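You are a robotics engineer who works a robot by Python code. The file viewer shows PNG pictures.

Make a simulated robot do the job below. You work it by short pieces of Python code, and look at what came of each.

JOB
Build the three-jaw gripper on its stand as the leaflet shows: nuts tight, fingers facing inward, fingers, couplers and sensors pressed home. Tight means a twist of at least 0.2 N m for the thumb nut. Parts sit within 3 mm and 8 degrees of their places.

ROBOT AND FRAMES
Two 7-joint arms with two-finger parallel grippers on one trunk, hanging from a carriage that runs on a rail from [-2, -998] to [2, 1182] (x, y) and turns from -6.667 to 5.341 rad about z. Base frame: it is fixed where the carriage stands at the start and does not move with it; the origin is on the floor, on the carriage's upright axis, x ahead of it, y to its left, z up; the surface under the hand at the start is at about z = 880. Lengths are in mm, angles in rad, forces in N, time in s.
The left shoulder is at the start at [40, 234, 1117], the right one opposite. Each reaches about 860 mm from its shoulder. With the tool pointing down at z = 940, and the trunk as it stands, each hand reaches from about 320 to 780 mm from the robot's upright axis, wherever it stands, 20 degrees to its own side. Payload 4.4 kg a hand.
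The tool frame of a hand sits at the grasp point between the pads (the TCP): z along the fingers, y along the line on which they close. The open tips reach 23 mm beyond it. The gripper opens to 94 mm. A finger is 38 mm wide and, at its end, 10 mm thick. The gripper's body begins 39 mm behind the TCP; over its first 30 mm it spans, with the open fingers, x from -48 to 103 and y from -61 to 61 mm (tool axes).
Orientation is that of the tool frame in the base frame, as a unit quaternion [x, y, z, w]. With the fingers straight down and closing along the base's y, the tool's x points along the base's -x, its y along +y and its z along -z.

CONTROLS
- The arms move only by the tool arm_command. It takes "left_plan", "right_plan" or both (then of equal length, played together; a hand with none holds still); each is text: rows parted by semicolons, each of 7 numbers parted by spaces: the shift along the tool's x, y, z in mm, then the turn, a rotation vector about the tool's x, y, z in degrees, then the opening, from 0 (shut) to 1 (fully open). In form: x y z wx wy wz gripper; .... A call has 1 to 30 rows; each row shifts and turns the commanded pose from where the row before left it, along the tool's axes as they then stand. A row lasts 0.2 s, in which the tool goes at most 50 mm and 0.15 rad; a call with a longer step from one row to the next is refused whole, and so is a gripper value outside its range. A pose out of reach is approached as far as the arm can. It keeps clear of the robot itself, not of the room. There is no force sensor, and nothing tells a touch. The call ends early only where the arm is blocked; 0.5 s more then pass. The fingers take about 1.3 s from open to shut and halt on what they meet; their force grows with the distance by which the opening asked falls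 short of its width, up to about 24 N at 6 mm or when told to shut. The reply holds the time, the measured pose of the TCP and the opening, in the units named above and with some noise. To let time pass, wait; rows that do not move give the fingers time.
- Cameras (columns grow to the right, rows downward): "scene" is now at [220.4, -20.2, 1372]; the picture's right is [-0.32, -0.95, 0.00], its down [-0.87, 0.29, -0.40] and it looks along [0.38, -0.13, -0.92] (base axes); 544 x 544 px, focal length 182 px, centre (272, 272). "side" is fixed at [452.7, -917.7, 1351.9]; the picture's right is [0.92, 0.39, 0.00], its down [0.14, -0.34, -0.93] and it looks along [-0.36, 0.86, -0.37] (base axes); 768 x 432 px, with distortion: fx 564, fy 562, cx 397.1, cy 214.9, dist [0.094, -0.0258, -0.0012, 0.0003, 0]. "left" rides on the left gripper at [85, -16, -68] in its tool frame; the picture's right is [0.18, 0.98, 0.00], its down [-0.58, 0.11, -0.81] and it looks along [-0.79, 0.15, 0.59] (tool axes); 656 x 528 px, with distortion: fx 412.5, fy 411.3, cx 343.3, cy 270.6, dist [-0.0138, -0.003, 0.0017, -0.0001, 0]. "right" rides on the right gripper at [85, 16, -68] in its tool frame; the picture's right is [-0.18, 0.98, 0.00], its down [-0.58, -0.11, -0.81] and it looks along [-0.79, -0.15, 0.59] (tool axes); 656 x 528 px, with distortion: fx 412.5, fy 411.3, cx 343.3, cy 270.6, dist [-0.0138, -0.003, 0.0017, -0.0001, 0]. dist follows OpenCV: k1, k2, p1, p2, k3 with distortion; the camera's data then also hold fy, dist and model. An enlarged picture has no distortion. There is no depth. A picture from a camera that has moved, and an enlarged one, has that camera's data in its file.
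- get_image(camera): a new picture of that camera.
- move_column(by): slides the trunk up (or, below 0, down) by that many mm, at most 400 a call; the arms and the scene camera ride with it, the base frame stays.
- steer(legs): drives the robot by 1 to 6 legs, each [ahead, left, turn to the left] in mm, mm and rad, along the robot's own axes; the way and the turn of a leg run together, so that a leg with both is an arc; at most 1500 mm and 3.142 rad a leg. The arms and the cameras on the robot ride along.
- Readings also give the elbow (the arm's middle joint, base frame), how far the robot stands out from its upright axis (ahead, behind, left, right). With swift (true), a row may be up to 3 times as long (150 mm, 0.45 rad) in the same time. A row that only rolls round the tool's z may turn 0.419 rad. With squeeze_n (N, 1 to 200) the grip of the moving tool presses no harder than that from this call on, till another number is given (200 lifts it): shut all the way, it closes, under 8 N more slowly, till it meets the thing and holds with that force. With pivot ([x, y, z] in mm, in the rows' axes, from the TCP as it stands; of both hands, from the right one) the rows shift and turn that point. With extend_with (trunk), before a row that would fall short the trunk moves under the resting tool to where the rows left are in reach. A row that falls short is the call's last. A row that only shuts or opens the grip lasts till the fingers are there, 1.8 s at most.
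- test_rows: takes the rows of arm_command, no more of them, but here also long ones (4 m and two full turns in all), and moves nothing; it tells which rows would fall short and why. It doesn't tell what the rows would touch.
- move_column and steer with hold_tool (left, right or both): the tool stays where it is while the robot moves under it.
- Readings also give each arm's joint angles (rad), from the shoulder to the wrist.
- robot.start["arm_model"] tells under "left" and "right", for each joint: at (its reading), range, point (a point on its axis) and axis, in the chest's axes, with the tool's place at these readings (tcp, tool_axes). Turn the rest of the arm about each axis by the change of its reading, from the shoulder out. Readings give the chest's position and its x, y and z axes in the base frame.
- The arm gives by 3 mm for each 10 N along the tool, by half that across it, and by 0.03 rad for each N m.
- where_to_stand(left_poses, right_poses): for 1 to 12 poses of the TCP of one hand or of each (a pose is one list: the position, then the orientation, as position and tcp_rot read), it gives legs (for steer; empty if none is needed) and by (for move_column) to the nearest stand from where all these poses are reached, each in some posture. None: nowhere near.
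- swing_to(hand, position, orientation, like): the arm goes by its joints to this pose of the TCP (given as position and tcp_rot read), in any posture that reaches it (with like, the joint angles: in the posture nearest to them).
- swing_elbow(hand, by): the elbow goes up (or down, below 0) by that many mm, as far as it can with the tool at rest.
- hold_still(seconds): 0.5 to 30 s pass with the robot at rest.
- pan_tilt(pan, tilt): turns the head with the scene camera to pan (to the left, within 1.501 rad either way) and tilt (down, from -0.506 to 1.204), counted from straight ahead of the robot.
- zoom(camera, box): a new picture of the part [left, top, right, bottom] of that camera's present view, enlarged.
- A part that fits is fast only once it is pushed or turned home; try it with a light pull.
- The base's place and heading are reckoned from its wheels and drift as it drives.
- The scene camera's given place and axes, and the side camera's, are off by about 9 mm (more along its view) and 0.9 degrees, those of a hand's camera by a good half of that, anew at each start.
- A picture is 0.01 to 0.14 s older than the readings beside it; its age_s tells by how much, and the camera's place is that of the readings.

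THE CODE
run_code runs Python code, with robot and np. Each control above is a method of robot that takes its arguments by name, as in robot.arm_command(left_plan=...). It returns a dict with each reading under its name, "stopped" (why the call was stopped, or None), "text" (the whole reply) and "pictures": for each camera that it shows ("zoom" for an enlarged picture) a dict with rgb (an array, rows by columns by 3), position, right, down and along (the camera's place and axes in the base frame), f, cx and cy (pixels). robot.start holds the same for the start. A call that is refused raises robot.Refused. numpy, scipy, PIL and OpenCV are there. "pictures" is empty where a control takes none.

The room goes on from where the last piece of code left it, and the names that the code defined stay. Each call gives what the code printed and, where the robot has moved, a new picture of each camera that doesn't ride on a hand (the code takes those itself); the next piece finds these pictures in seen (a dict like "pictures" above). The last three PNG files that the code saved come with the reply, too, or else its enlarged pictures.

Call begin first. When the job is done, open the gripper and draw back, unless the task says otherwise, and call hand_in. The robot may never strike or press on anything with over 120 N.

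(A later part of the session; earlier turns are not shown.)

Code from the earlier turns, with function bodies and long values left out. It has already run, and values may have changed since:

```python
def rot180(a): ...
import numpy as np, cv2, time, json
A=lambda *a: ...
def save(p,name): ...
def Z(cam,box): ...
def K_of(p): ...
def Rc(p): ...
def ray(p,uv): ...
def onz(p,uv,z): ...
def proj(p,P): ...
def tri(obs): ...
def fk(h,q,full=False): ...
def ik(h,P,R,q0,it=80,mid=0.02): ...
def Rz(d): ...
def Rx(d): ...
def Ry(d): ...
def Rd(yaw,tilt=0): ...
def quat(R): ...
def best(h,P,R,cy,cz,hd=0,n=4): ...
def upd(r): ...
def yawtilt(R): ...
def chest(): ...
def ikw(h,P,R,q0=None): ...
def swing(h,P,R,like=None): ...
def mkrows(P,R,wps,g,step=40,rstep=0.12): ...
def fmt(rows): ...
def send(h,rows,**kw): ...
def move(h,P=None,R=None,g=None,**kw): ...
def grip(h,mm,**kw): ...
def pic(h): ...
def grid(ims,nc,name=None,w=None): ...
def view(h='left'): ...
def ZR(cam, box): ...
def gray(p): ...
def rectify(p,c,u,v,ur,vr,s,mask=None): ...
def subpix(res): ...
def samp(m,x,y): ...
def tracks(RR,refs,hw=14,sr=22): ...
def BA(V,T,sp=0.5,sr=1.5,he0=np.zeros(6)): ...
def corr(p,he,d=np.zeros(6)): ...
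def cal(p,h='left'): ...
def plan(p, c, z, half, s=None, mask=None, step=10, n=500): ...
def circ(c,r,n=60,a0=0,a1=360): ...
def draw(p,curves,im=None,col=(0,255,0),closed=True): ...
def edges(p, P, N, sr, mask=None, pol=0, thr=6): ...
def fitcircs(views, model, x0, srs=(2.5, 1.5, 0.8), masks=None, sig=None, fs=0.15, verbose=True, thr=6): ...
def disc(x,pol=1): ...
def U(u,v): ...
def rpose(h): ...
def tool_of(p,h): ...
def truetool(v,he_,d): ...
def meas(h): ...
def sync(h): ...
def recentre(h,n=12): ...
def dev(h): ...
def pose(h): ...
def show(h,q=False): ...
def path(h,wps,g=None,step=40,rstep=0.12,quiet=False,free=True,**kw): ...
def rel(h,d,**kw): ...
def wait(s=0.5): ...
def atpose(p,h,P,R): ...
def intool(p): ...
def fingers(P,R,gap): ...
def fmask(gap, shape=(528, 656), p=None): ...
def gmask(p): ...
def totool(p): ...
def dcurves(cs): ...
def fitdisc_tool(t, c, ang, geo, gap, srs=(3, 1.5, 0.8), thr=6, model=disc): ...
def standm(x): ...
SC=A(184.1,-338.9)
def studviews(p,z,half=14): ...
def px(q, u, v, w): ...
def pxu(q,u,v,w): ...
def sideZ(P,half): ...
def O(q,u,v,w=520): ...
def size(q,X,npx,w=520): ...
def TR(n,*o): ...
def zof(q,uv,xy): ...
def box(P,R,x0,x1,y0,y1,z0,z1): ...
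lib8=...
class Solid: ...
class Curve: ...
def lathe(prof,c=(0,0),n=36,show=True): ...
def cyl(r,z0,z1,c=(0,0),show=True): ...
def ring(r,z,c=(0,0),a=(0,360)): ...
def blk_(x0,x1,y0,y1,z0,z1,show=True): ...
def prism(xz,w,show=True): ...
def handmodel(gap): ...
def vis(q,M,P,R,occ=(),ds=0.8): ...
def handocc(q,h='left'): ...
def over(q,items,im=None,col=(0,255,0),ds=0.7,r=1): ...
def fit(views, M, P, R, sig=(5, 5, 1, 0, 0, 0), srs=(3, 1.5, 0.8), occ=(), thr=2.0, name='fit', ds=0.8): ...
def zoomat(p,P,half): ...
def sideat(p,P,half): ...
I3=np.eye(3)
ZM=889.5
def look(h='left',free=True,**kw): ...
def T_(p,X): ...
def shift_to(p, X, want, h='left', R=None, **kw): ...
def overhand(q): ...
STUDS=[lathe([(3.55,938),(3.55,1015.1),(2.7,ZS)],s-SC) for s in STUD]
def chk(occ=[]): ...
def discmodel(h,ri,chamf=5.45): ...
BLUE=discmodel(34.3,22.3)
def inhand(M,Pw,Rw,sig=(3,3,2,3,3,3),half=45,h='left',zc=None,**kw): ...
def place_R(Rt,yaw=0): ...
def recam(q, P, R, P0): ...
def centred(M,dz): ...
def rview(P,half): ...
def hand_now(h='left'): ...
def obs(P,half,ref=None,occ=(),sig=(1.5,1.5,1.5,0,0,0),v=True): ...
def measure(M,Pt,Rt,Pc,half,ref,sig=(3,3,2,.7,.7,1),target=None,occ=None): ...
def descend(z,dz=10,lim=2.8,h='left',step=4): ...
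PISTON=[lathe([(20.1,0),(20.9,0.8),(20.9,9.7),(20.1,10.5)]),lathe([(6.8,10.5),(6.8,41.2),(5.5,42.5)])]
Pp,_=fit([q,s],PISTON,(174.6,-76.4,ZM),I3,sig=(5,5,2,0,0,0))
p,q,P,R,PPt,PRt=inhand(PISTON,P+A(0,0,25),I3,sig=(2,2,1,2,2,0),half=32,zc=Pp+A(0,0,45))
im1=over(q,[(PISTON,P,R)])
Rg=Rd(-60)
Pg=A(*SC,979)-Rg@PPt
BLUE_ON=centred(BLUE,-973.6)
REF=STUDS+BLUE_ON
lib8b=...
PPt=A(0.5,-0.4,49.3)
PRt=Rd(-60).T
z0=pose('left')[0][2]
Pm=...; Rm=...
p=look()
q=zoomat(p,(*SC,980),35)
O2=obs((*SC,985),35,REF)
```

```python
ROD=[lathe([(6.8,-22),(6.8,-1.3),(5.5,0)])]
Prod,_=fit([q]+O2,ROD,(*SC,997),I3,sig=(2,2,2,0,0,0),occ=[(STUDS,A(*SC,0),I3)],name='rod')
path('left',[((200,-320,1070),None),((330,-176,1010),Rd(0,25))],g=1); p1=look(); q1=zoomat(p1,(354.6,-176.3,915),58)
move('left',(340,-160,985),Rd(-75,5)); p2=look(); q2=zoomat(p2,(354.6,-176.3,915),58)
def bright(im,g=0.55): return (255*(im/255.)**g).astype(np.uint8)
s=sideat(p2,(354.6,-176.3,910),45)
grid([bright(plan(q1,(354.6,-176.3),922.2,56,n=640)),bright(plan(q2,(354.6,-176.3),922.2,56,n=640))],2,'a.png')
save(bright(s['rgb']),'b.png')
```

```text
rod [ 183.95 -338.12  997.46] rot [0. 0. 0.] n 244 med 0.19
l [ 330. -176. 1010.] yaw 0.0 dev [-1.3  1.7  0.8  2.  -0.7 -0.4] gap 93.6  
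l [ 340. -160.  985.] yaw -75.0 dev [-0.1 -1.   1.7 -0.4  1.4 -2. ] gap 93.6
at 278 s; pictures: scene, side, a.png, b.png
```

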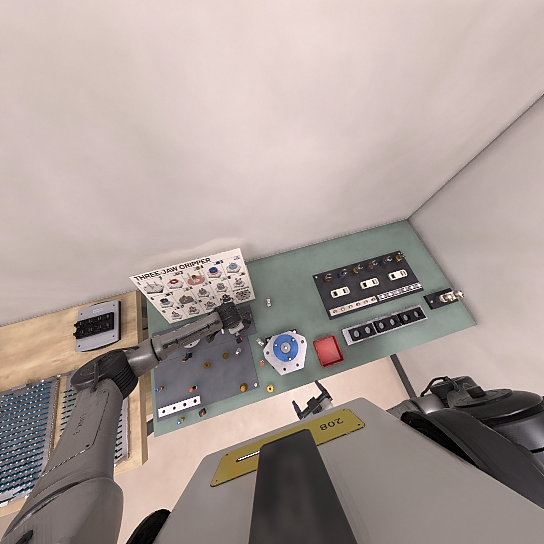

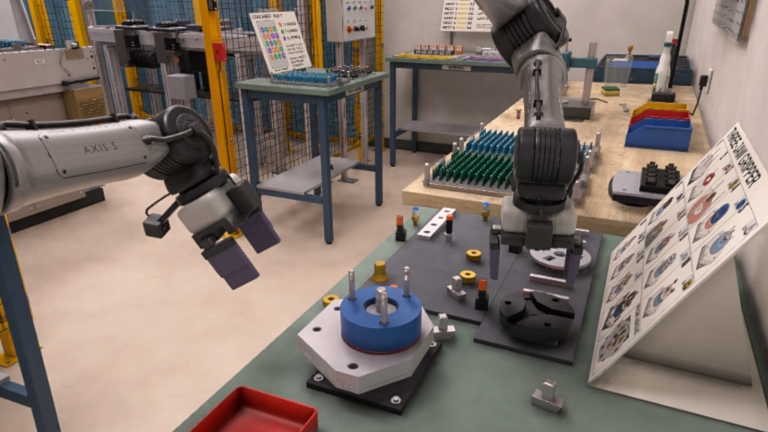

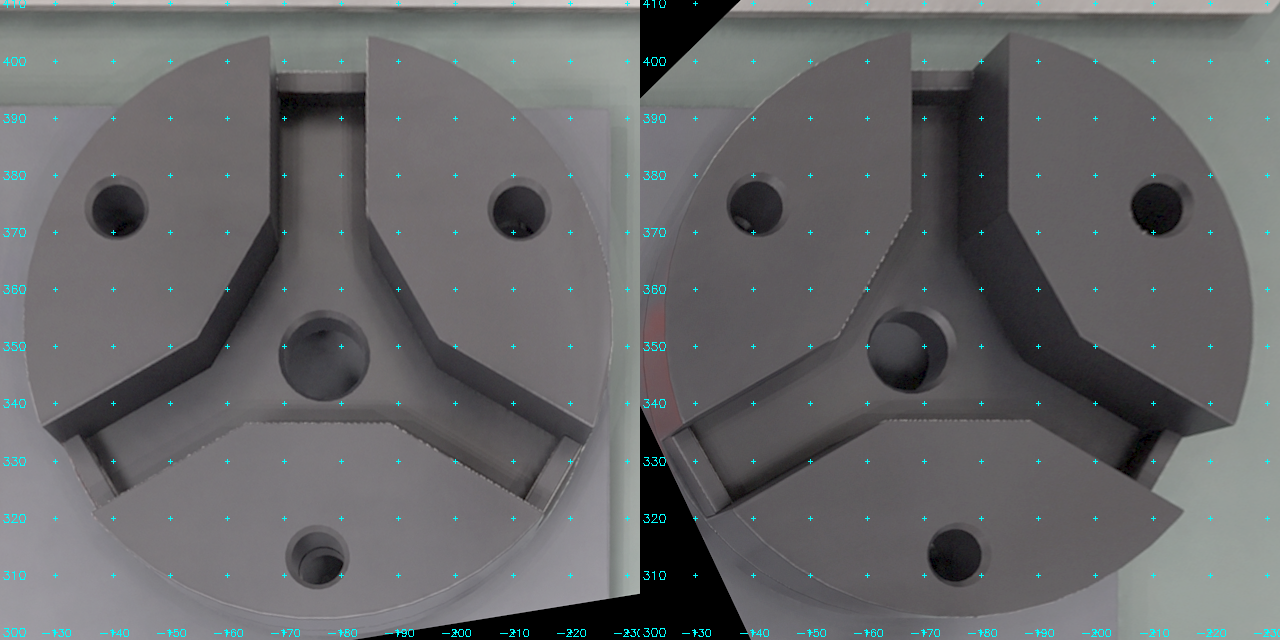

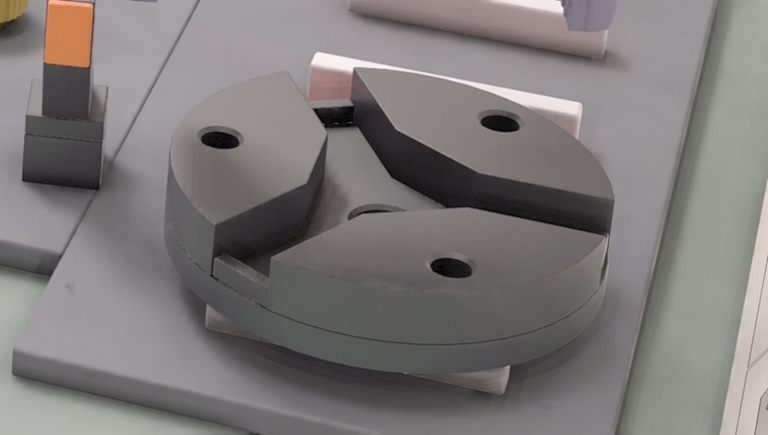

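```python
def sector(a):
    t=np.degrees(np.arcsin(8.5/52)); pts=[(17.3,12.9),(17.3,-12.9)]+[(52*np.cos(b),52*np.sin(b)) for b in np.radians(np.linspace(-60+t,60-t,14))]
    M=Rz(a); return Solid([M@A(x,y,z) for x,y in pts for z in(0,-14.3)])
BLACK=[sector(a) for a in(60,180,300)]+[cyl(52,-22.3,-14.3)]+[ring(5.55,0,40.8*A(np.cos(a),np.sin(a))) for a in np.radians([60,180,300])]
Rg=Rd(-30); Pk=A(354,-176,922.2); want=A(0,-34.65,13)
move('left',Pk+A(0,0,25)-Rg@want,Rg,g=41/94,step=20); p=look(); q=zoomat(p,Pk,55); s=sideat(p,Pk,50)
Pk,Rk=fit([q,p],BLACK,Pk,I3,sig=(3,3,1,0,0,1),thr=1); print(T_(p,Pk))
grid([bright(over(q,[(BLACK,Pk,Rk)])),bright(over(s,[(BLACK,Pk,Rk)]))],2,'a.png',w=600)
```

```text
l [ 371.32 -145.99  960.2 ] yaw -30.0 dev [ 1.   1.2 -0.2  4.4  0.9  6. ] gap 41.0  
fit [ 354.91 -176.5   921.31] rot [ 0.    0.   -0.11] n 1759 med 0.14
[ -1.08 -35.44  38.72]
at 281 s; pictures: scene, side, a.png
```

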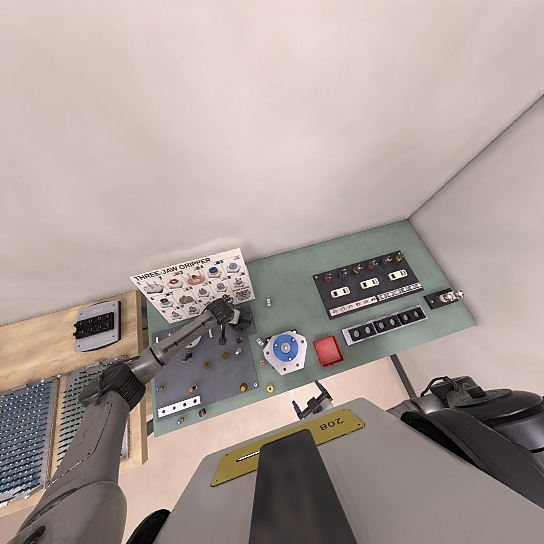

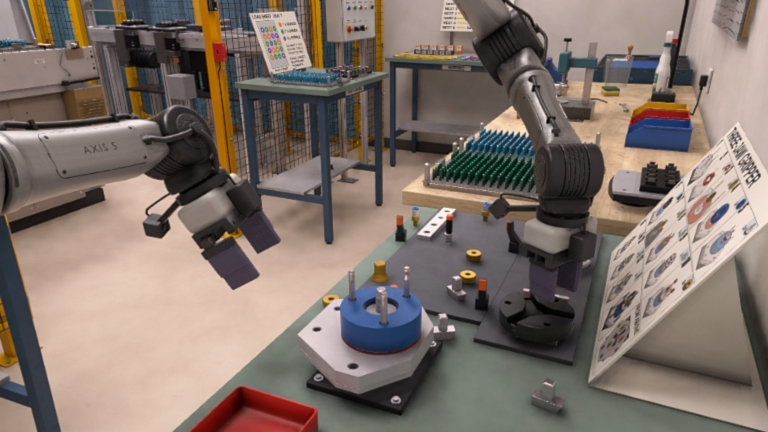

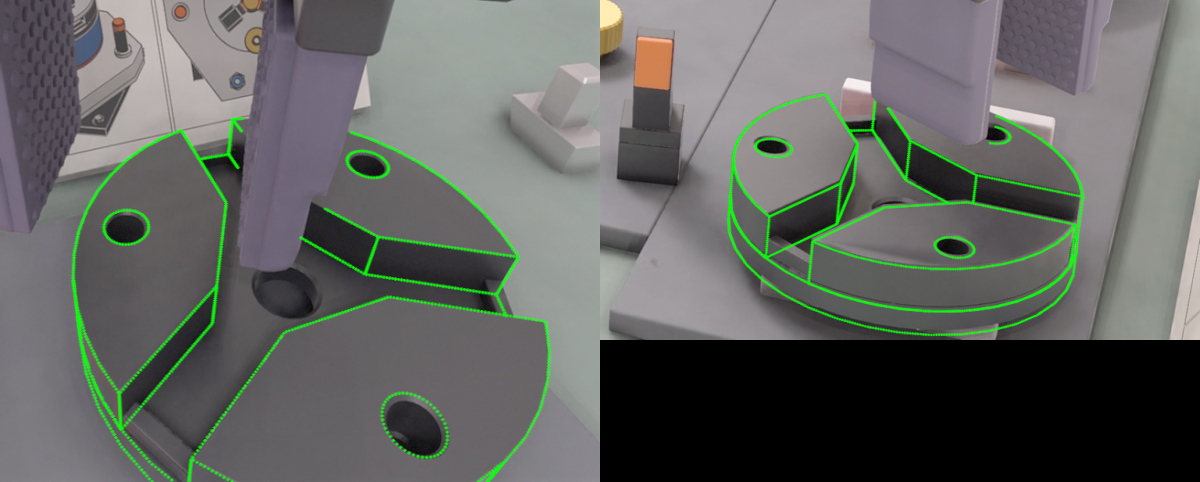

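```python
want=A(0,-35,26)
shift_to(p,Pk,want,R=Rg,step=8); p,q,Pk,Rk,Pt,Rt=inhand(BLACK,Pk,Rk,sig=(2,2,1,0,0,1),half=55,thr=1)
shift_to(p,Pk,(0,-35,12),step=4,free=False); p,q,Pk,Rk,Pt,Rt=inhand(BLACK,Pk,Rk,sig=(2,2,1,0,0,1),half=55,thr=1)
if abs(Pt[2]-12)<2.5:
    grip('left',0,squeeze_n=200); rel('left',(0,0,15),step=5)
    p,q,P,R,KPt,KRt=inhand(BLACK,Pk+A(0,0,14),Rk,sig=(2,2,2,2,2,2),half=55,thr=1)
    s=sideat(p,P,50)
    grid([bright(over(q,[(BLACK,P,R)])),bright(over(s,[(BLACK,P,R)]))],2,'a.png',w=600)
```

```text
l [ 372.28 -146.32  947.37] yaw -30.0 dev [ 0.1 -0.2  0.   0.   0.  -4.7] gap 41.0  
fit [ 355.14 -177.01  920.78] rot [ 0.    0.   -0.14] n 1882 med 0.12
in tool [ -0.46 -35.05  26.6 ]
l [ 372.77 -146.77  932.84] yaw -30.1 dev [-0.2  2.1  0.1  0.6  1.1 -2.6] gap 41.0  
fit [ 355.29 -176.46  921.43] rot [ 0.    0.   -0.16] n 2005 med 0.12
in tool [ -0.22 -35.13  11.49]
gap 34.3
l [ 372.82 -146.19  947.97] yaw -30.2 dev [-0.6  0.3 -0.7 -2.6 -0.  -1. ] gap 34.3  
fit [ 354.52 -176.55  936.29] rot [-0.01 -0.1  -0.07] n 1808 med 0.11
in tool [ -0.22 -35.    11.47]
at 286 s; pictures: scene, side, a.png
```

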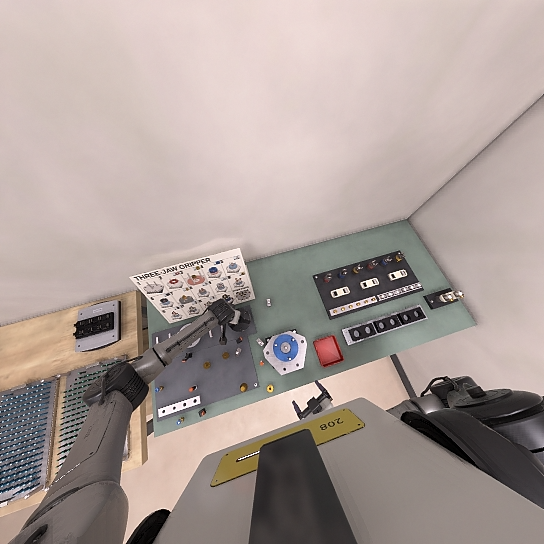

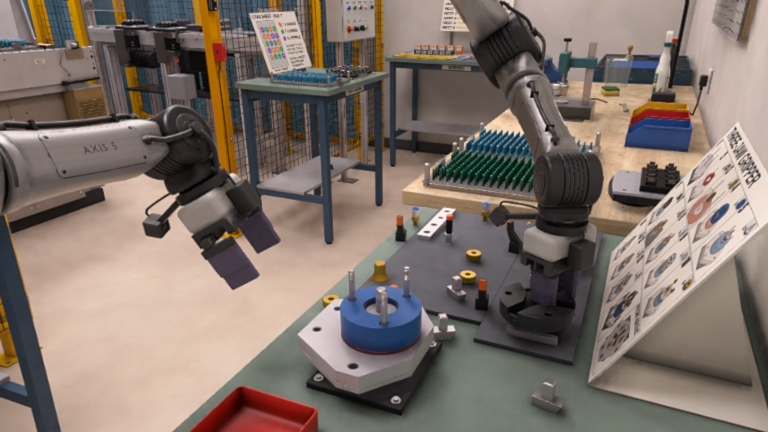

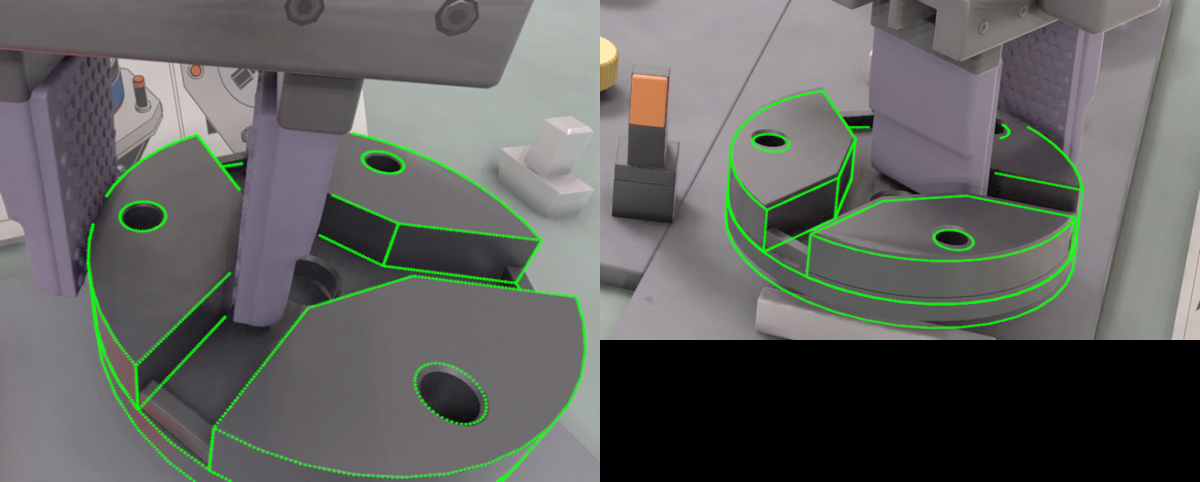

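```python
def align(M,Pt,Rt,Pc,half,ref,target=None,tol=0.6,n=4,gain=0.75,**kw):
    t=SC if target is None else A(target[:2])
    for i in range(n+1):
        Pm,Rm,O2=measure(M,Pt,Rt,Pc,half,ref,target=t,**kw); d=t-Pm[:2]
        if np.linalg.norm(d)<tol*1.3 or i==n: return Pm,Rm,O2
        if np.linalg.norm(d)>6: raise RuntimeError('large offset')
        rel('left',(*(gain*d),0),quiet=True)
Rg=Rd(-30.2); Pg=A(*SC,1045.3)-Rg@KPt
path('left',[((360,-160,1020),None),((300,-230,1085),None),((Pg[0],Pg[1],1085),Rg)],step=30); look()
move('left',Pg,Rg,step=12); look()
Pm,Rm,O2=align(BLACK,KPt,KRt,(*SC,1015),56,REF,occ=STUDS)
grid([bright(over(o,[(BLACK,Pm,Rm)]),.7) for o in O2],2,'a.png',w=600)
```

```text
l [ 201.51 -308.53 1085.  ] yaw -30.2 dev [-0.6 -0.1  0.9 -3.  -3.3  1.2] gap 34.3  
l [ 201.51 -308.53 1056.77] yaw -30.2 dev [ 0.7 -0.4 -1.3 -3.  -3.3  1.2] gap 34.3  
offset [-0.01  1.08] z 1044.9 rot [-0.22  0.01  0.01] by readings [ 0.86 -0.62] 1044.5
offset [-0.39  0.22] z 1044.8 rot [-0.22  0.03  0.04] by readings [ 0.56 -0.22] 1045.2
at 292 s; pictures: scene, side, a.png
```

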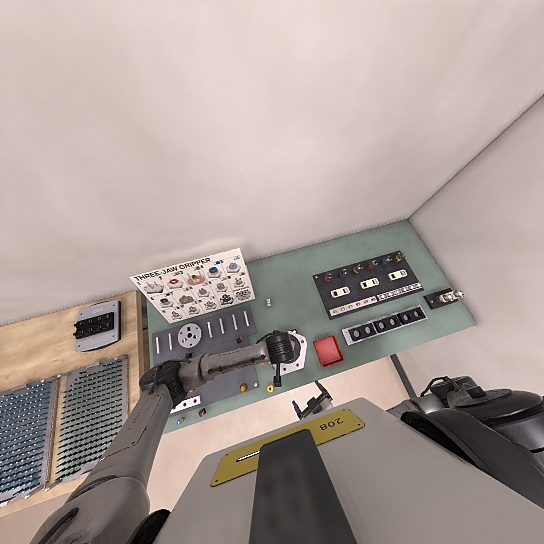

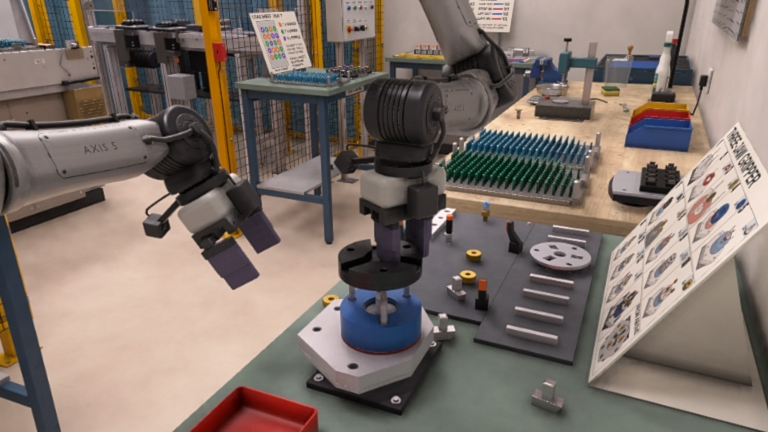

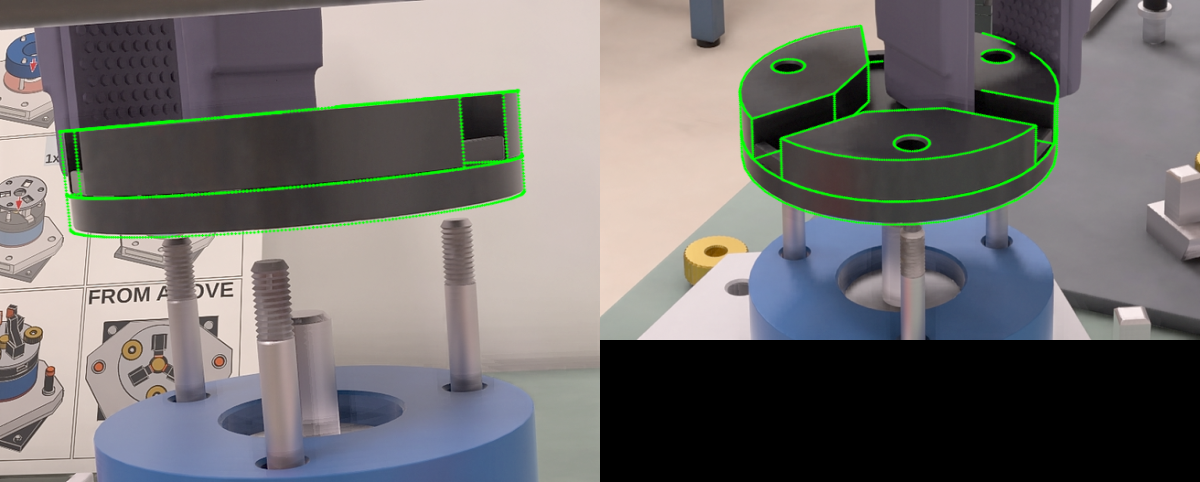

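```python
z0=pose('left')[0][2]
ok=descend(z0-12,dz=4,step=2) and descend(z0-22,dz=10) and descend(z0-34.5,dz=4,step=2)
Pm,Rm,O2=measure(BLACK,KPt,KRt,(*SC,1000),50,REF,occ=STUDS)
p=look(free=False); q=zoomat(p,(*SC,1005),30)
grid([bright(over(o,[]),.7) for o in [q]+O2],3,'a.png',w=520)
```

```text
down at 1044.7 [-0.7  0.8  0.8 -2.  -0.7  1.5]
down at 1034.7 [ 1.1 -1.4 -0.4 -2.5 -2.7  1.5]
down at 1022.2 [ 1.8  1.4 -0.6 -2.5 -2.7  1.5]
offset [0.5  0.75] z 1010.5 rot [-0.36 -0.05 -0.03] by readings [2.26 0.38] 1010.3
at 299 s; pictures: scene, side, a.png
```

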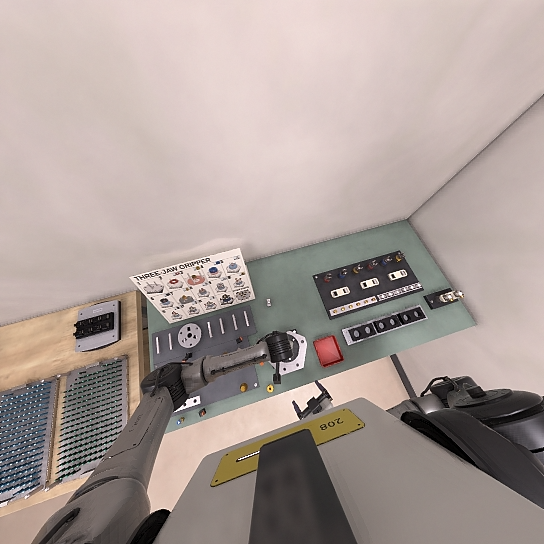

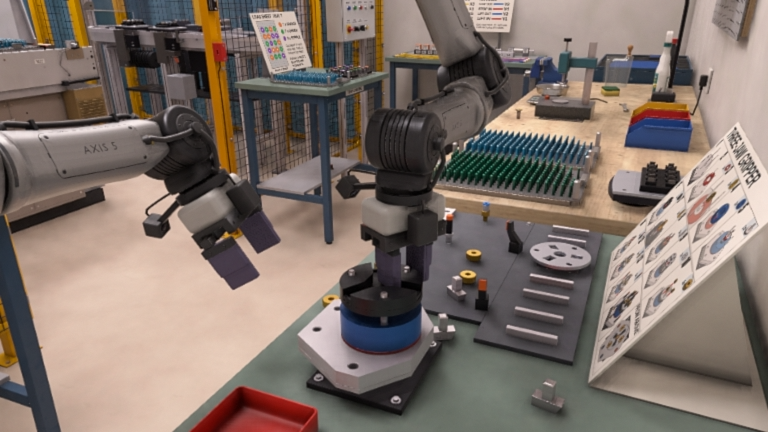

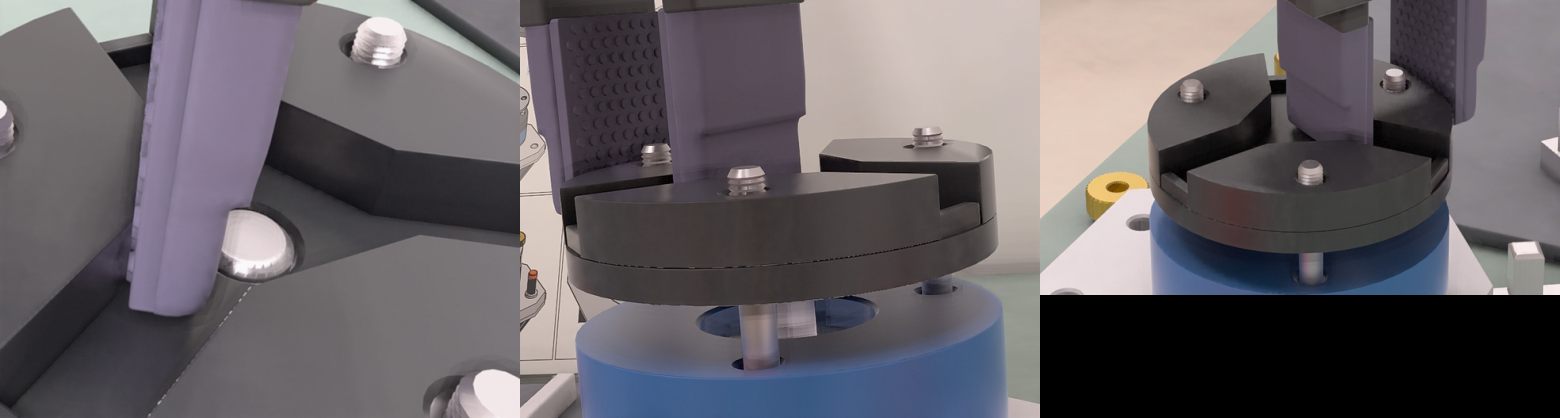

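```python
grip('left',40); wait(0.5); rel('left',(0,0,35),step=15); move('left',(190,-325,1060),Rd(-60),g=44/94); p=look(); q=zoomat(p,(*SC,995),50)
O2=obs((*SC,990),50,REF)
Pk,Rk=fit([q]+O2,BLACK,(*SC,995.5),I3,sig=(2,2,2,0,0,1),occ=[(STUDS,A(*SC,0),I3)],thr=1)
Prod,_=fit([q]+O2,ROD,(*SC,997.5),I3,sig=(2,2,2,0,0,0),occ=[(STUDS,A(*SC,0),I3),(BLACK,Pk,Rk)],name='rod')
ims=[bright(over(o,[(BLACK,Pk,Rk)]),.7) for o in [q,O2[0]]]
CONE=[lathe([(15.4,0),(15.4,0.6),(10,11.3)]),lathe([(10,11.3),(10,27.8),(8.8,29)])]
path('left',[((120,-180,1050),None),((84,-126,960),None)],g=36/94); p=look(); q=zoomat(p,(84,-126,904),28); s=sideat(p,(84,-126,910),30)
Pc_,_=fit([q,s],CONE,(83.8,-125.8,ZM),I3,sig=(4,4,1,0,0,0)); print(T_(p,Pc_))
grid(ims+[over(q,[(CONE,Pc_,I3)]),over(s,[(CONE,Pc_,I3)])],2,'a.png',w=520)
```

```text
gap 40.2
l [ 201.83 -309.53 1057.15] yaw -30.2 dev [ 1.4  0.5  1.5 -2.  -0.7  1.5] gap 40.2  
l [ 190. -325. 1060.] yaw -60.0 dev [ 0.8 -0.3 -1.3 -1.7  1.   2.7] gap 44.3  
reg right [-0.07  0.3  -0.09]
reg side [-0.   0.3  0.7]
fit [ 184.18 -339.14  995.6 ] rot [ 0.    0.   -0.23] n 3275 med 0.28
rod [ 183.86 -339.93  997.6 ] rot [0. 0. 0.] n 201 med 0.30
l [  84. -126.  960.] yaw -59.9 dev [-0.2  0.   2.7 -3.   1.4  2.2] gap 36.2  
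fit [  83.84 -126.14  889.31] rot [0. 0. 0.] n 515 med 0.22
[-0.93  0.91 73.05]
at 306 s; pictures: scene, side, a.png
```

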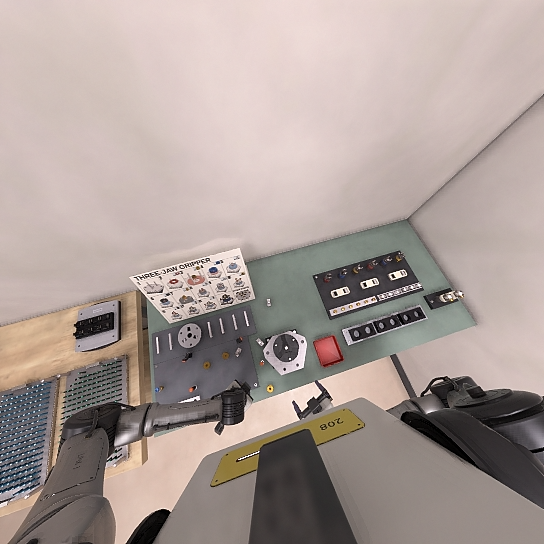

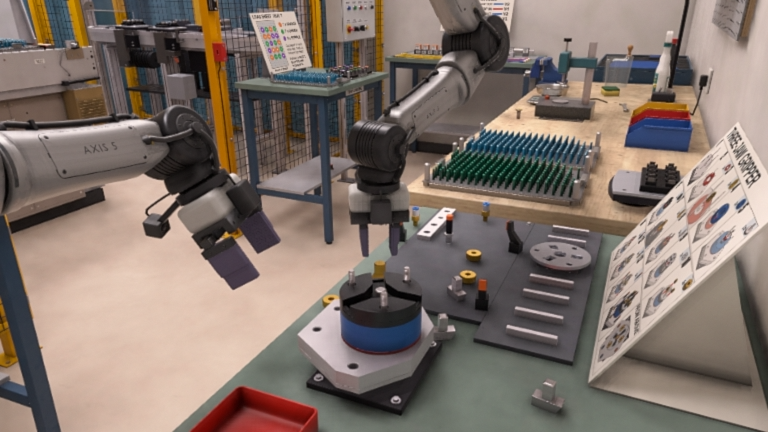

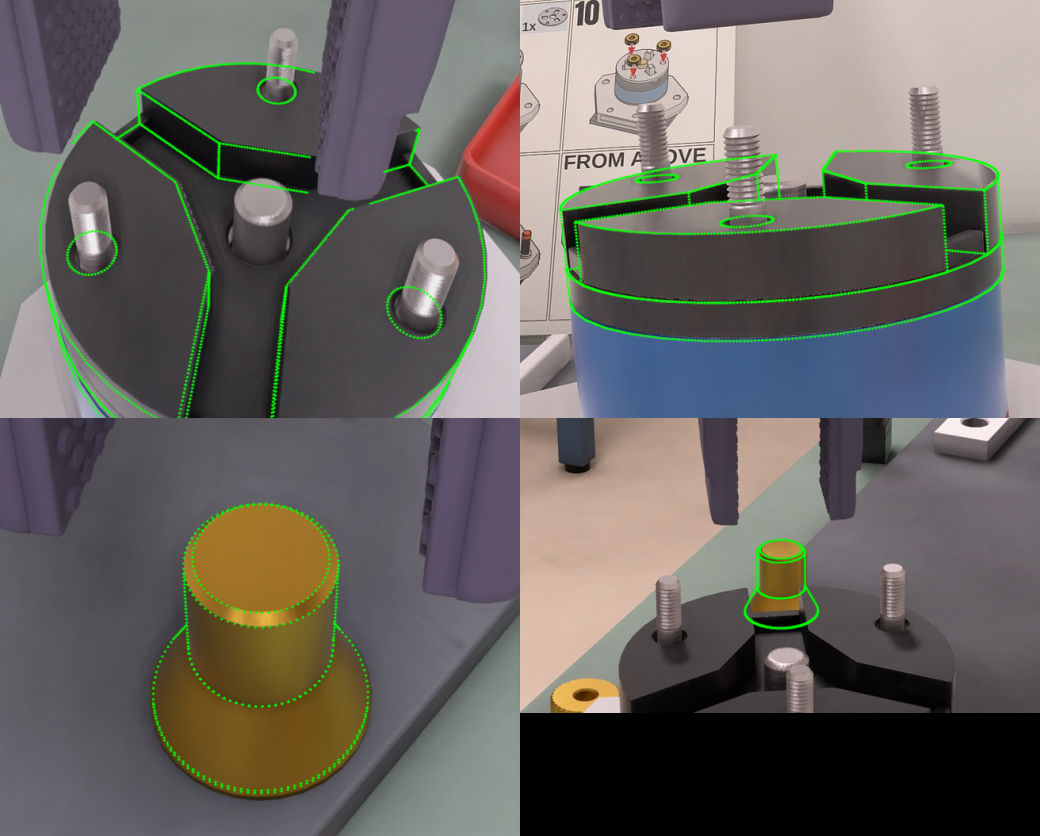

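```python
CONE=[lathe([(15.4,-0.6),(15.4,0.6),(10,11.3)]),lathe([(10,11.3),(10,27.8),(8.8,29)])]
shift_to(p,Pc_,(0,-0.4,40),R=Rd(-60),step=10)
p,q,P,R,Pt,Rt=inhand(CONE,Pc_,I3,sig=(2,2,.7,0,0,0),half=25,zc=Pc_+A(0,0,15))
grip('left',0,squeeze_n=18); rel('left',(0,0,25),step=8)
p,q,P,R,CPt,CRt=inhand(CONE,P+A(0,0,25),I3,sig=(1.5,1.5,.7,1,1,0),half=25,zc=Pc_+A(0,0,40))
s=sideat(p,P+A(0,0,15),30)
grid([over(q,[(CONE,P,R)]),over(s,[(CONE,P,R)])],2,'a.png',w=520)
```

```text
l [  84.73 -126.03  928.36] yaw -60.0 dev [-0.9  1.5 -0.2 -3.5  2.   4.4] gap 36.2  
fit [  83.42 -125.38  889.24] rot [0. 0. 0.] n 653 med 0.11
in tool [ 0.74 -0.69 39.24]
gap 18.9
l [  84.53 -125.72  953.46] yaw -59.9 dev [-0.5  0.7 -0.3 -1.3  0.2 -8.7] gap 18.9  
fit [  83.73 -125.47  914.48] rot [0.59 0.11 0.  ] n 405 med 0.16
in tool [ 1.52 -0.71 38.92]
at 311 s; pictures: scene, side, a.png
```

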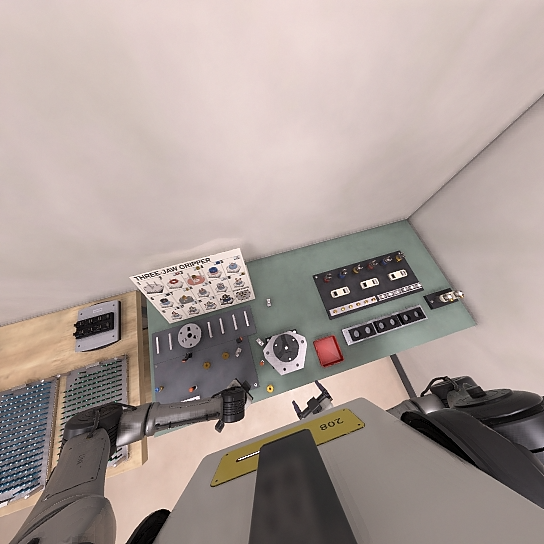

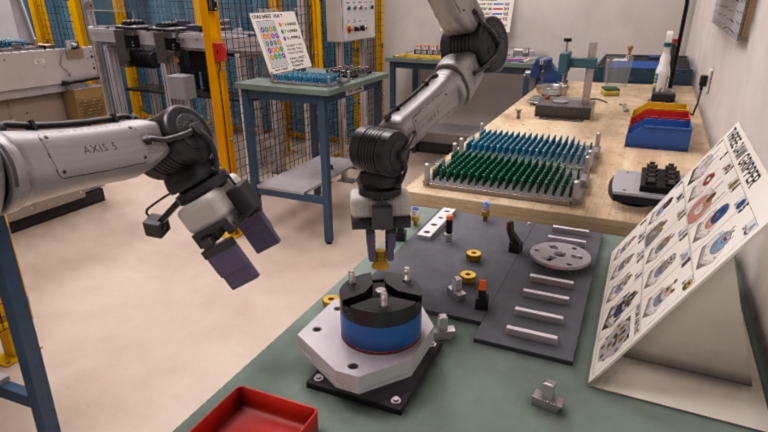

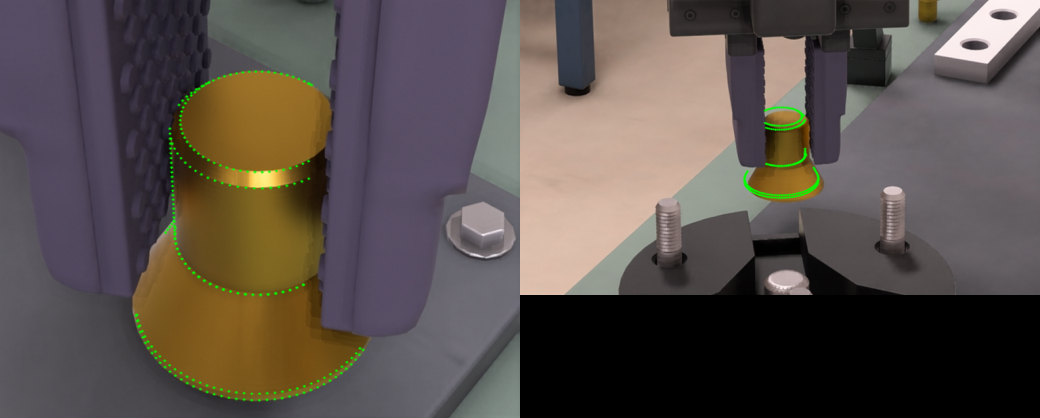

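```python
CPt=A(1.0,-0.6,39.1); CRt=Rd(-60).T; Rg=Rd(-60)
BLACK_ON=centred(BLACK,-995.6); REF=STUDS+BLACK_ON
Pg=A(*Prod[:2],1003)-Rg@CPt
path('left',[((84,-126,1000),None),((130,-220,1080),None),((Pg[0],Pg[1],1080),Rg)],step=35); look()
move('left',Pg,Rg,step=12); look()
Pm,Rm,O2=align(CONE,CPt,CRt,(*SC,1008),28,REF,target=Prod,sig=(2,2,1.5,.5,.5,0))
p=look(); q=zoomat(p,(*SC,1005),25)
grid([over(o,[(CONE,Pm,Rm),(ROD,Prod,I3)]) for o in [q]+O2],3,'a.png',w=520)
```

```text
l [ 184.88 -340.5  1080.  ] yaw -60.0 dev [ 2.8 -0.6  0.4  0.3  4.5  2.7] gap 18.9  
l [ 184.88 -340.5  1042.1 ] yaw -60.0 dev [ 0.1  0.6 -0.9  0.3  4.5  2.7] gap 18.9  
offset [0.11 0.34] z 1001.1 rot [-0.    0.21  0.15] by readings [0.04 0.61] 1002.4
at 317 s; pictures: scene, side, a.png
```

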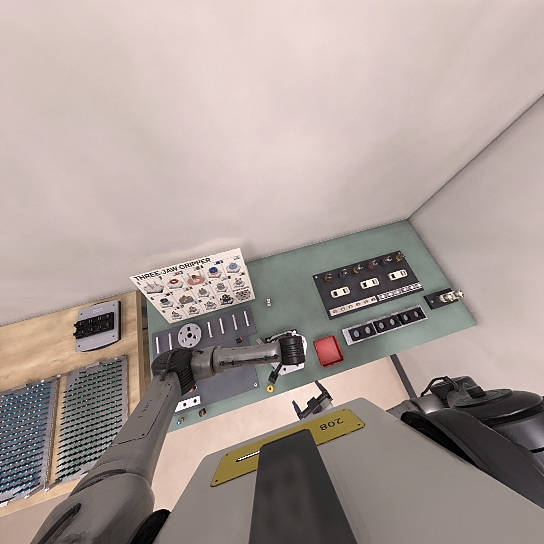

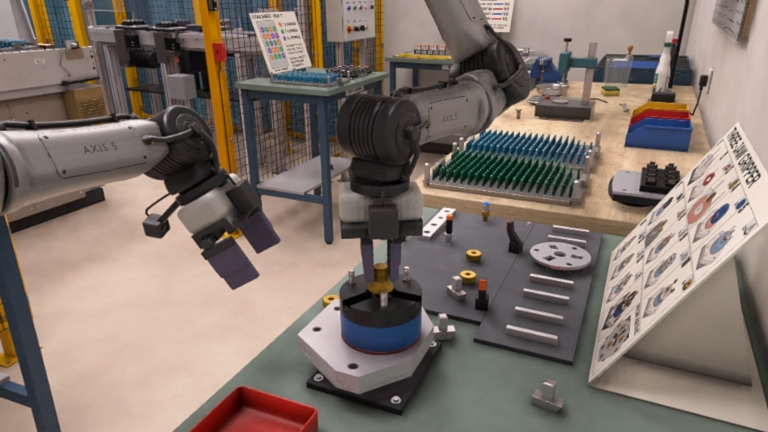

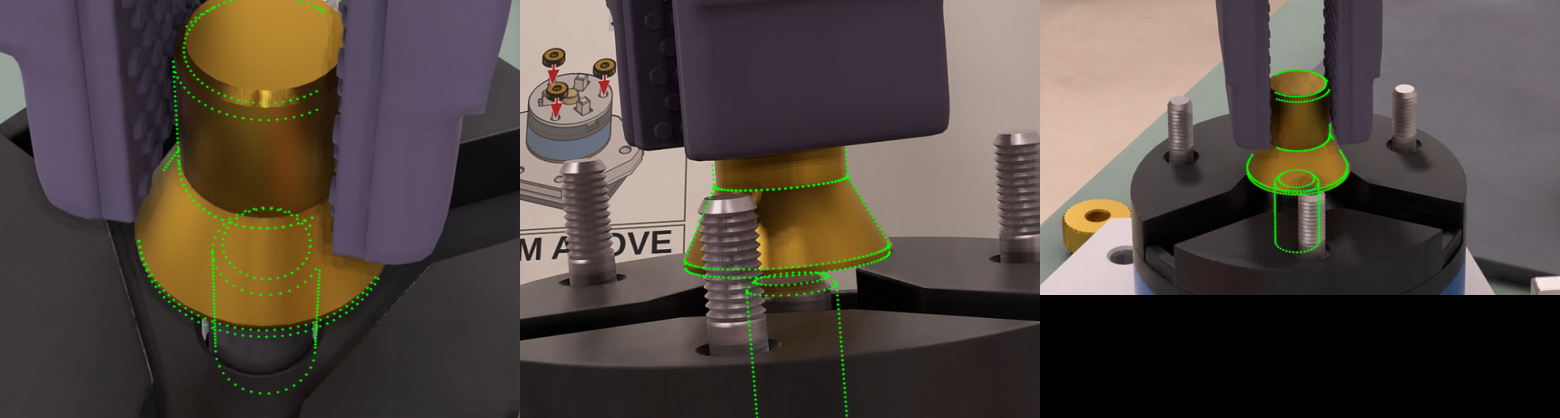

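```python
z0=pose('left')[0][2]
ok=descend(z0-22,dz=4,step=2)
Pm,Rm,O2=measure(CONE,CPt,CRt,(*SC,1000),28,REF,sig=(2,2,1.5,.5,.5,0))
p=look(free=False); q=zoomat(p,(*SC,992),25)
grid([bright(over(o,[]),.7) for o in [q]+O2],3,'a.png',w=480)
```

```text
contact at cmd 1019.8 [-1.3  0.4  3.4  1.1 -1.4  0.9]
offset [-0.93 -0.28] z 982.7 rot [0.09 0.24 0.15] by readings [-2.16 -0.26] 983.9
at 322 s; pictures: scene, side, a.png
```

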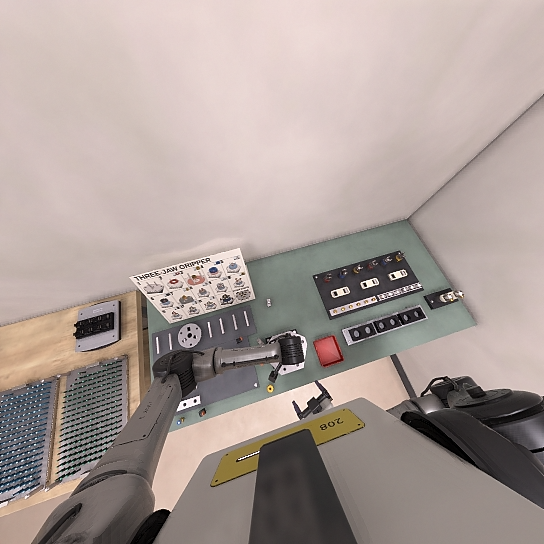

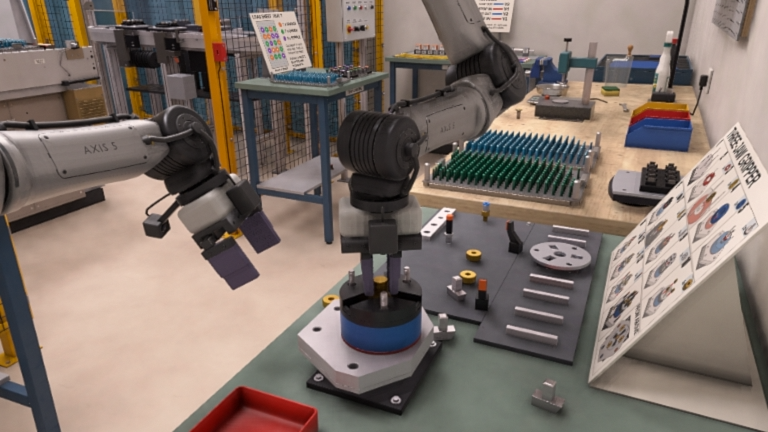

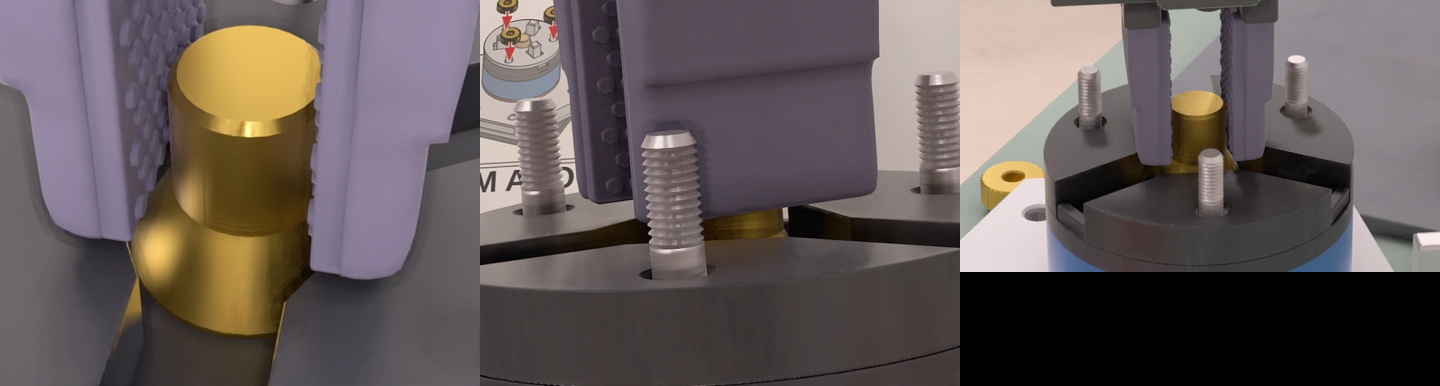

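```python
rel('left',(0,0,2.5),free=False,quiet=True); grip('left',30); rel('left',(0,0,40),step=15); p=look(); q=zoomat(p,(*SC,998),25); O2=obs((*SC,1000),28,REF)
Pcone,_=fit([q]+O2,CONE,(*SC,983),I3,sig=(2,2,2,0,0,0),occ=[(REF,A(*SC,0),I3)],name='cone')
J1=A(222,-136,ZM)
path('left',[((200,-200,1060),Rd(-30)),((205,-140,965),Rd(-30))],g=1); p1=look(); q1=zoomat(p1,J1+A(0,0,15),26)
move('left',(225,-120,965),Rd(-120)); p2=look(); q2=zoomat(p2,J1+A(0,0,15),26); s=sideat(p2,J1+A(0,0,15),25)
grid([over(o,[]) for o in (q1,q2,s)],3,'a.png',w=520)
```

```text
gap 29.8
l [ 185.16 -340.2  1062.28] yaw -59.9 dev [-1.4  0.1 -1.2 -1.9 -0.2  0.4] gap 29.8  
reg right [-0.03  0.05 -0.15]
reg side [0.06 0.17 0.34]
cone [ 183.48 -339.21  982.74] rot [0. 0. 0.] n 582 med 0.18
l [ 205. -140.  965.] yaw -30.0 dev [ 1.1  0.2 -0.7 -5.4 -4.8 -2.2] gap 94.1  
l [ 225. -120.  965.] yaw -120.0 dev [-0.8 -0.4 -1.3  1.  -1.7 -4.4] gap 94.1
at 332 s; pictures: scene, side, a.png
```

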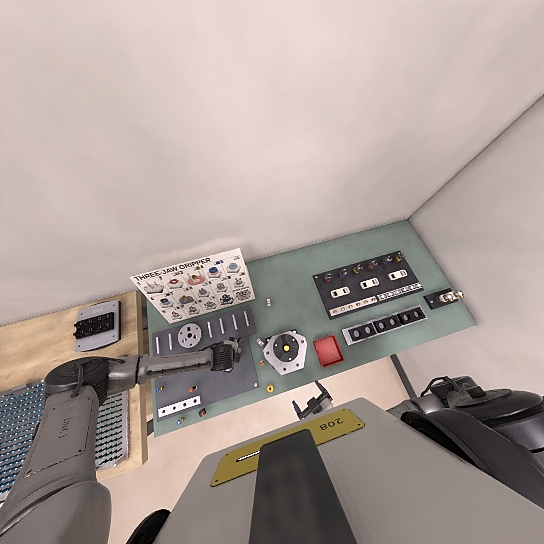

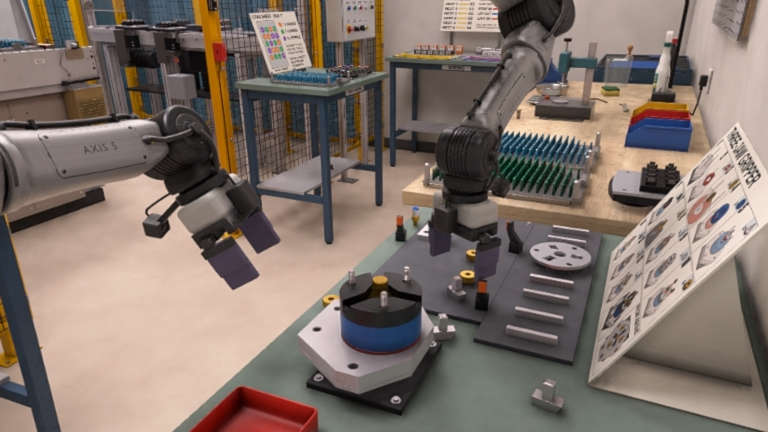

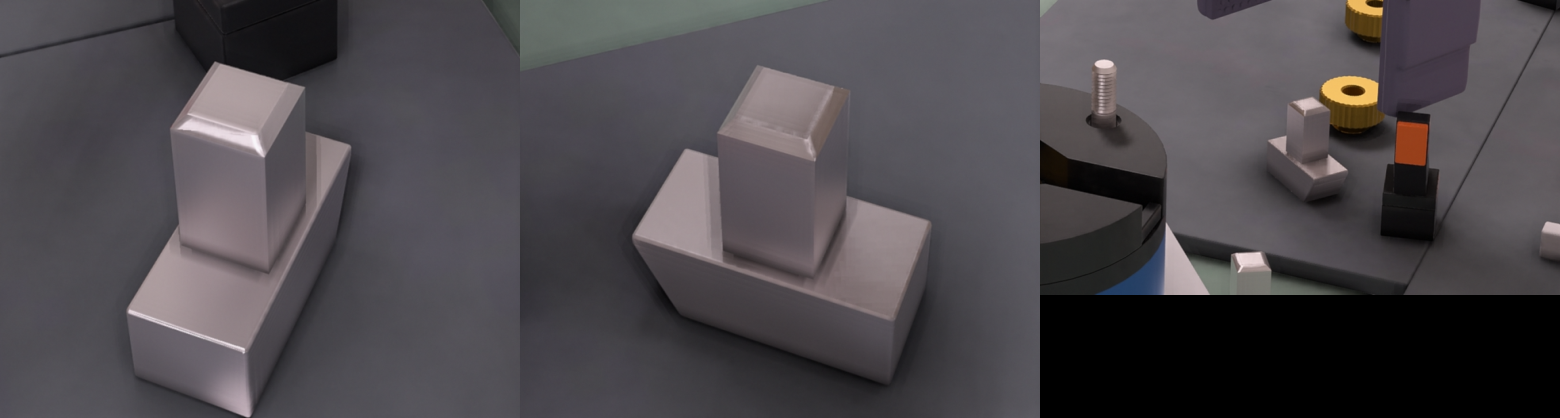

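```python
c={}
for n,a,b in [('t1',(128,311),(892,318)),('t2',(246,349),(931,222)),('t3',(351,146),(686,149)),('b1',(135,377),(889,384)),('p1',(171,128),(815,161)),('p2',(264,156),(850,90)),('p3',(305,88),(757,66)),('p4',(216,62),(718,133))]:
    c[n]=TR(n,O(q1,*a),O(q2,b[0]-520,b[1]))
c['t4']=onz(q2,px(q2,633-520,240,520),c['t1'][2]); c['b4']=onz(q2,px(q2,683-520,315,520),c['b1'][2])
u=c['t3']-c['t2']+c['t4']-c['t1']; ang=np.degrees(np.arctan2(u[1],u[0])); o=np.mean([c['p%d'%i] for i in(1,2,3,4)],0); print(ang,o)
for n in c: print(n,Rz(-ang)@(c[n]-A(o[0],o[1],c['b1'][2])))
save(np.zeros((8,8,3),np.uint8),'n.png')
```

```text
t1 [ 214.27 -117.66  902.25] [0.19 0.19]
t2 [ 204.35 -129.09  902.64] [0.06 0.06]
t3 [ 230.11 -151.29  902.24] [0.21 0.21]
b1 [ 214.18 -117.37  889.35] [0.2 0.2]
p1 [ 221.16 -125.87  923.21] [0.12 0.12]
p2 [ 213.53 -134.69  923.37] [0.17 0.17]
p3 [ 222.54 -142.48  923.03] [0.23 0.23]
p4 [ 230.12 -133.56  923.1 ] [0.16 0.16]
-40.09747949584291 [ 221.84 -134.15  923.18]
t1 [-16.41   7.74  12.9 ]
t2 [-16.63  -7.39  13.29]
t3 [17.36 -7.78 12.89]
b1 [-16.67   7.9    0.  ]
p1 [-5.85  5.9  33.86]
p2 [-6.01 -5.77 34.03]
p3 [ 5.9  -5.92 33.68]
p4 [ 5.96  5.79 33.76]
t4 [17.39  8.13 12.9 ]
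b4 [11.5   7.66  0.  ]
at 332 s; pictures: n.png
```

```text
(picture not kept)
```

```python
JAW=[prism([(-16.5,0),(11.3,0),(17.4,13),(-16.5,13)],15.5),Solid([(sx*a,sy*a,z) for sx in(-1,1) for sy in(-1,1) for a,z in((5.93,13),(5.93,33.9),(4.7,35.2))])]
def yaw_of(R): return np.degrees(np.arctan2(R[1,0],R[0,0]))
def pick_jaw(P,a,yaw,xoff):
    Rg=Rd(yaw); want=A(xoff,-0.5,41)
    move('left',A(P)+A(0,0,28)-Rg@want,Rg,g=28/94,step=20); p=look(); q=zoomat(p,A(P)+A(0,0,15),26)
    P,R=fit([q],JAW,P,Rz(a),sig=(3,3,.7,0,0,4),srs=(3,2,1,.6)); print(T_(p,P))
    return p,q,P,R
def grab_jaw(p,P,R,yaw,xoff):
    a=yaw_of(R); a=a+180*round((yaw-a)/180); shift_to(p,P,(xoff,-0.5,41),R=Rd(a),step=10)
    p,q,P,R,Pt,Rt=inhand(JAW,P,R,sig=(2,2,.7,0,0,1),half=26,zc=P+A(0,0,15),srs=(2,1,.6))
    grip('left',0,squeeze_n=18); rel('left',(0,0,25),step=8)
    p,q,P,R,Pt,Rt=inhand(JAW,P+A(0,0,25),R,sig=(1.5,1.5,.7,1,1,1.5),half=26,zc=P+A(0,0,40),srs=(2,1,.6))
    return p,q,P,R,Pt,Rt
rel('left',(0,0,10),quiet=True)
p,q,P,R=pick_jaw((221.8,-134.2,ZM),-40,-40,-5); im1=over(q,[(JAW,P,R)])
p,q,P,R,JPt,JRt=grab_jaw(p,P,R,-40,-5)
grid([im1,over(q,[(JAW,P,R)])],2,'a.png',w=520)
```

```text
l [ 218.29 -130.6   958.5 ] yaw -40.0 dev [-0.5  0.7  1.1  0.   0.   4. ] gap 28.3  
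fit [ 221.94 -135.28  889.7 ] rot [  0.    0.  -41.1] n 363 med 0.11
[-6.36 -1.14 69.87]
l [ 218.63 -131.66  930.49] yaw -41.1 dev [-0.8  1.1 -0.9  0.7  1.9  2.3] gap 28.3  
fit [ 221.61 -134.46  889.67] rot [  0.     0.   -40.95] n 690 med 0.09
in tool [-4.49 -0.68 40.37]
gap 11.6
l [ 218.71 -131.13  955.13] yaw -41.0 dev [ 0.1  1.4 -1.   0.3 -0.6  1.4] gap 11.6  
fit [ 221.18 -133.56  914.46] rot [ -0.07  -0.27 -41.04] n 267 med 0.09
in tool [-3.91 -0.96 39.86]
at 340 s; pictures: scene, side, a.png
```

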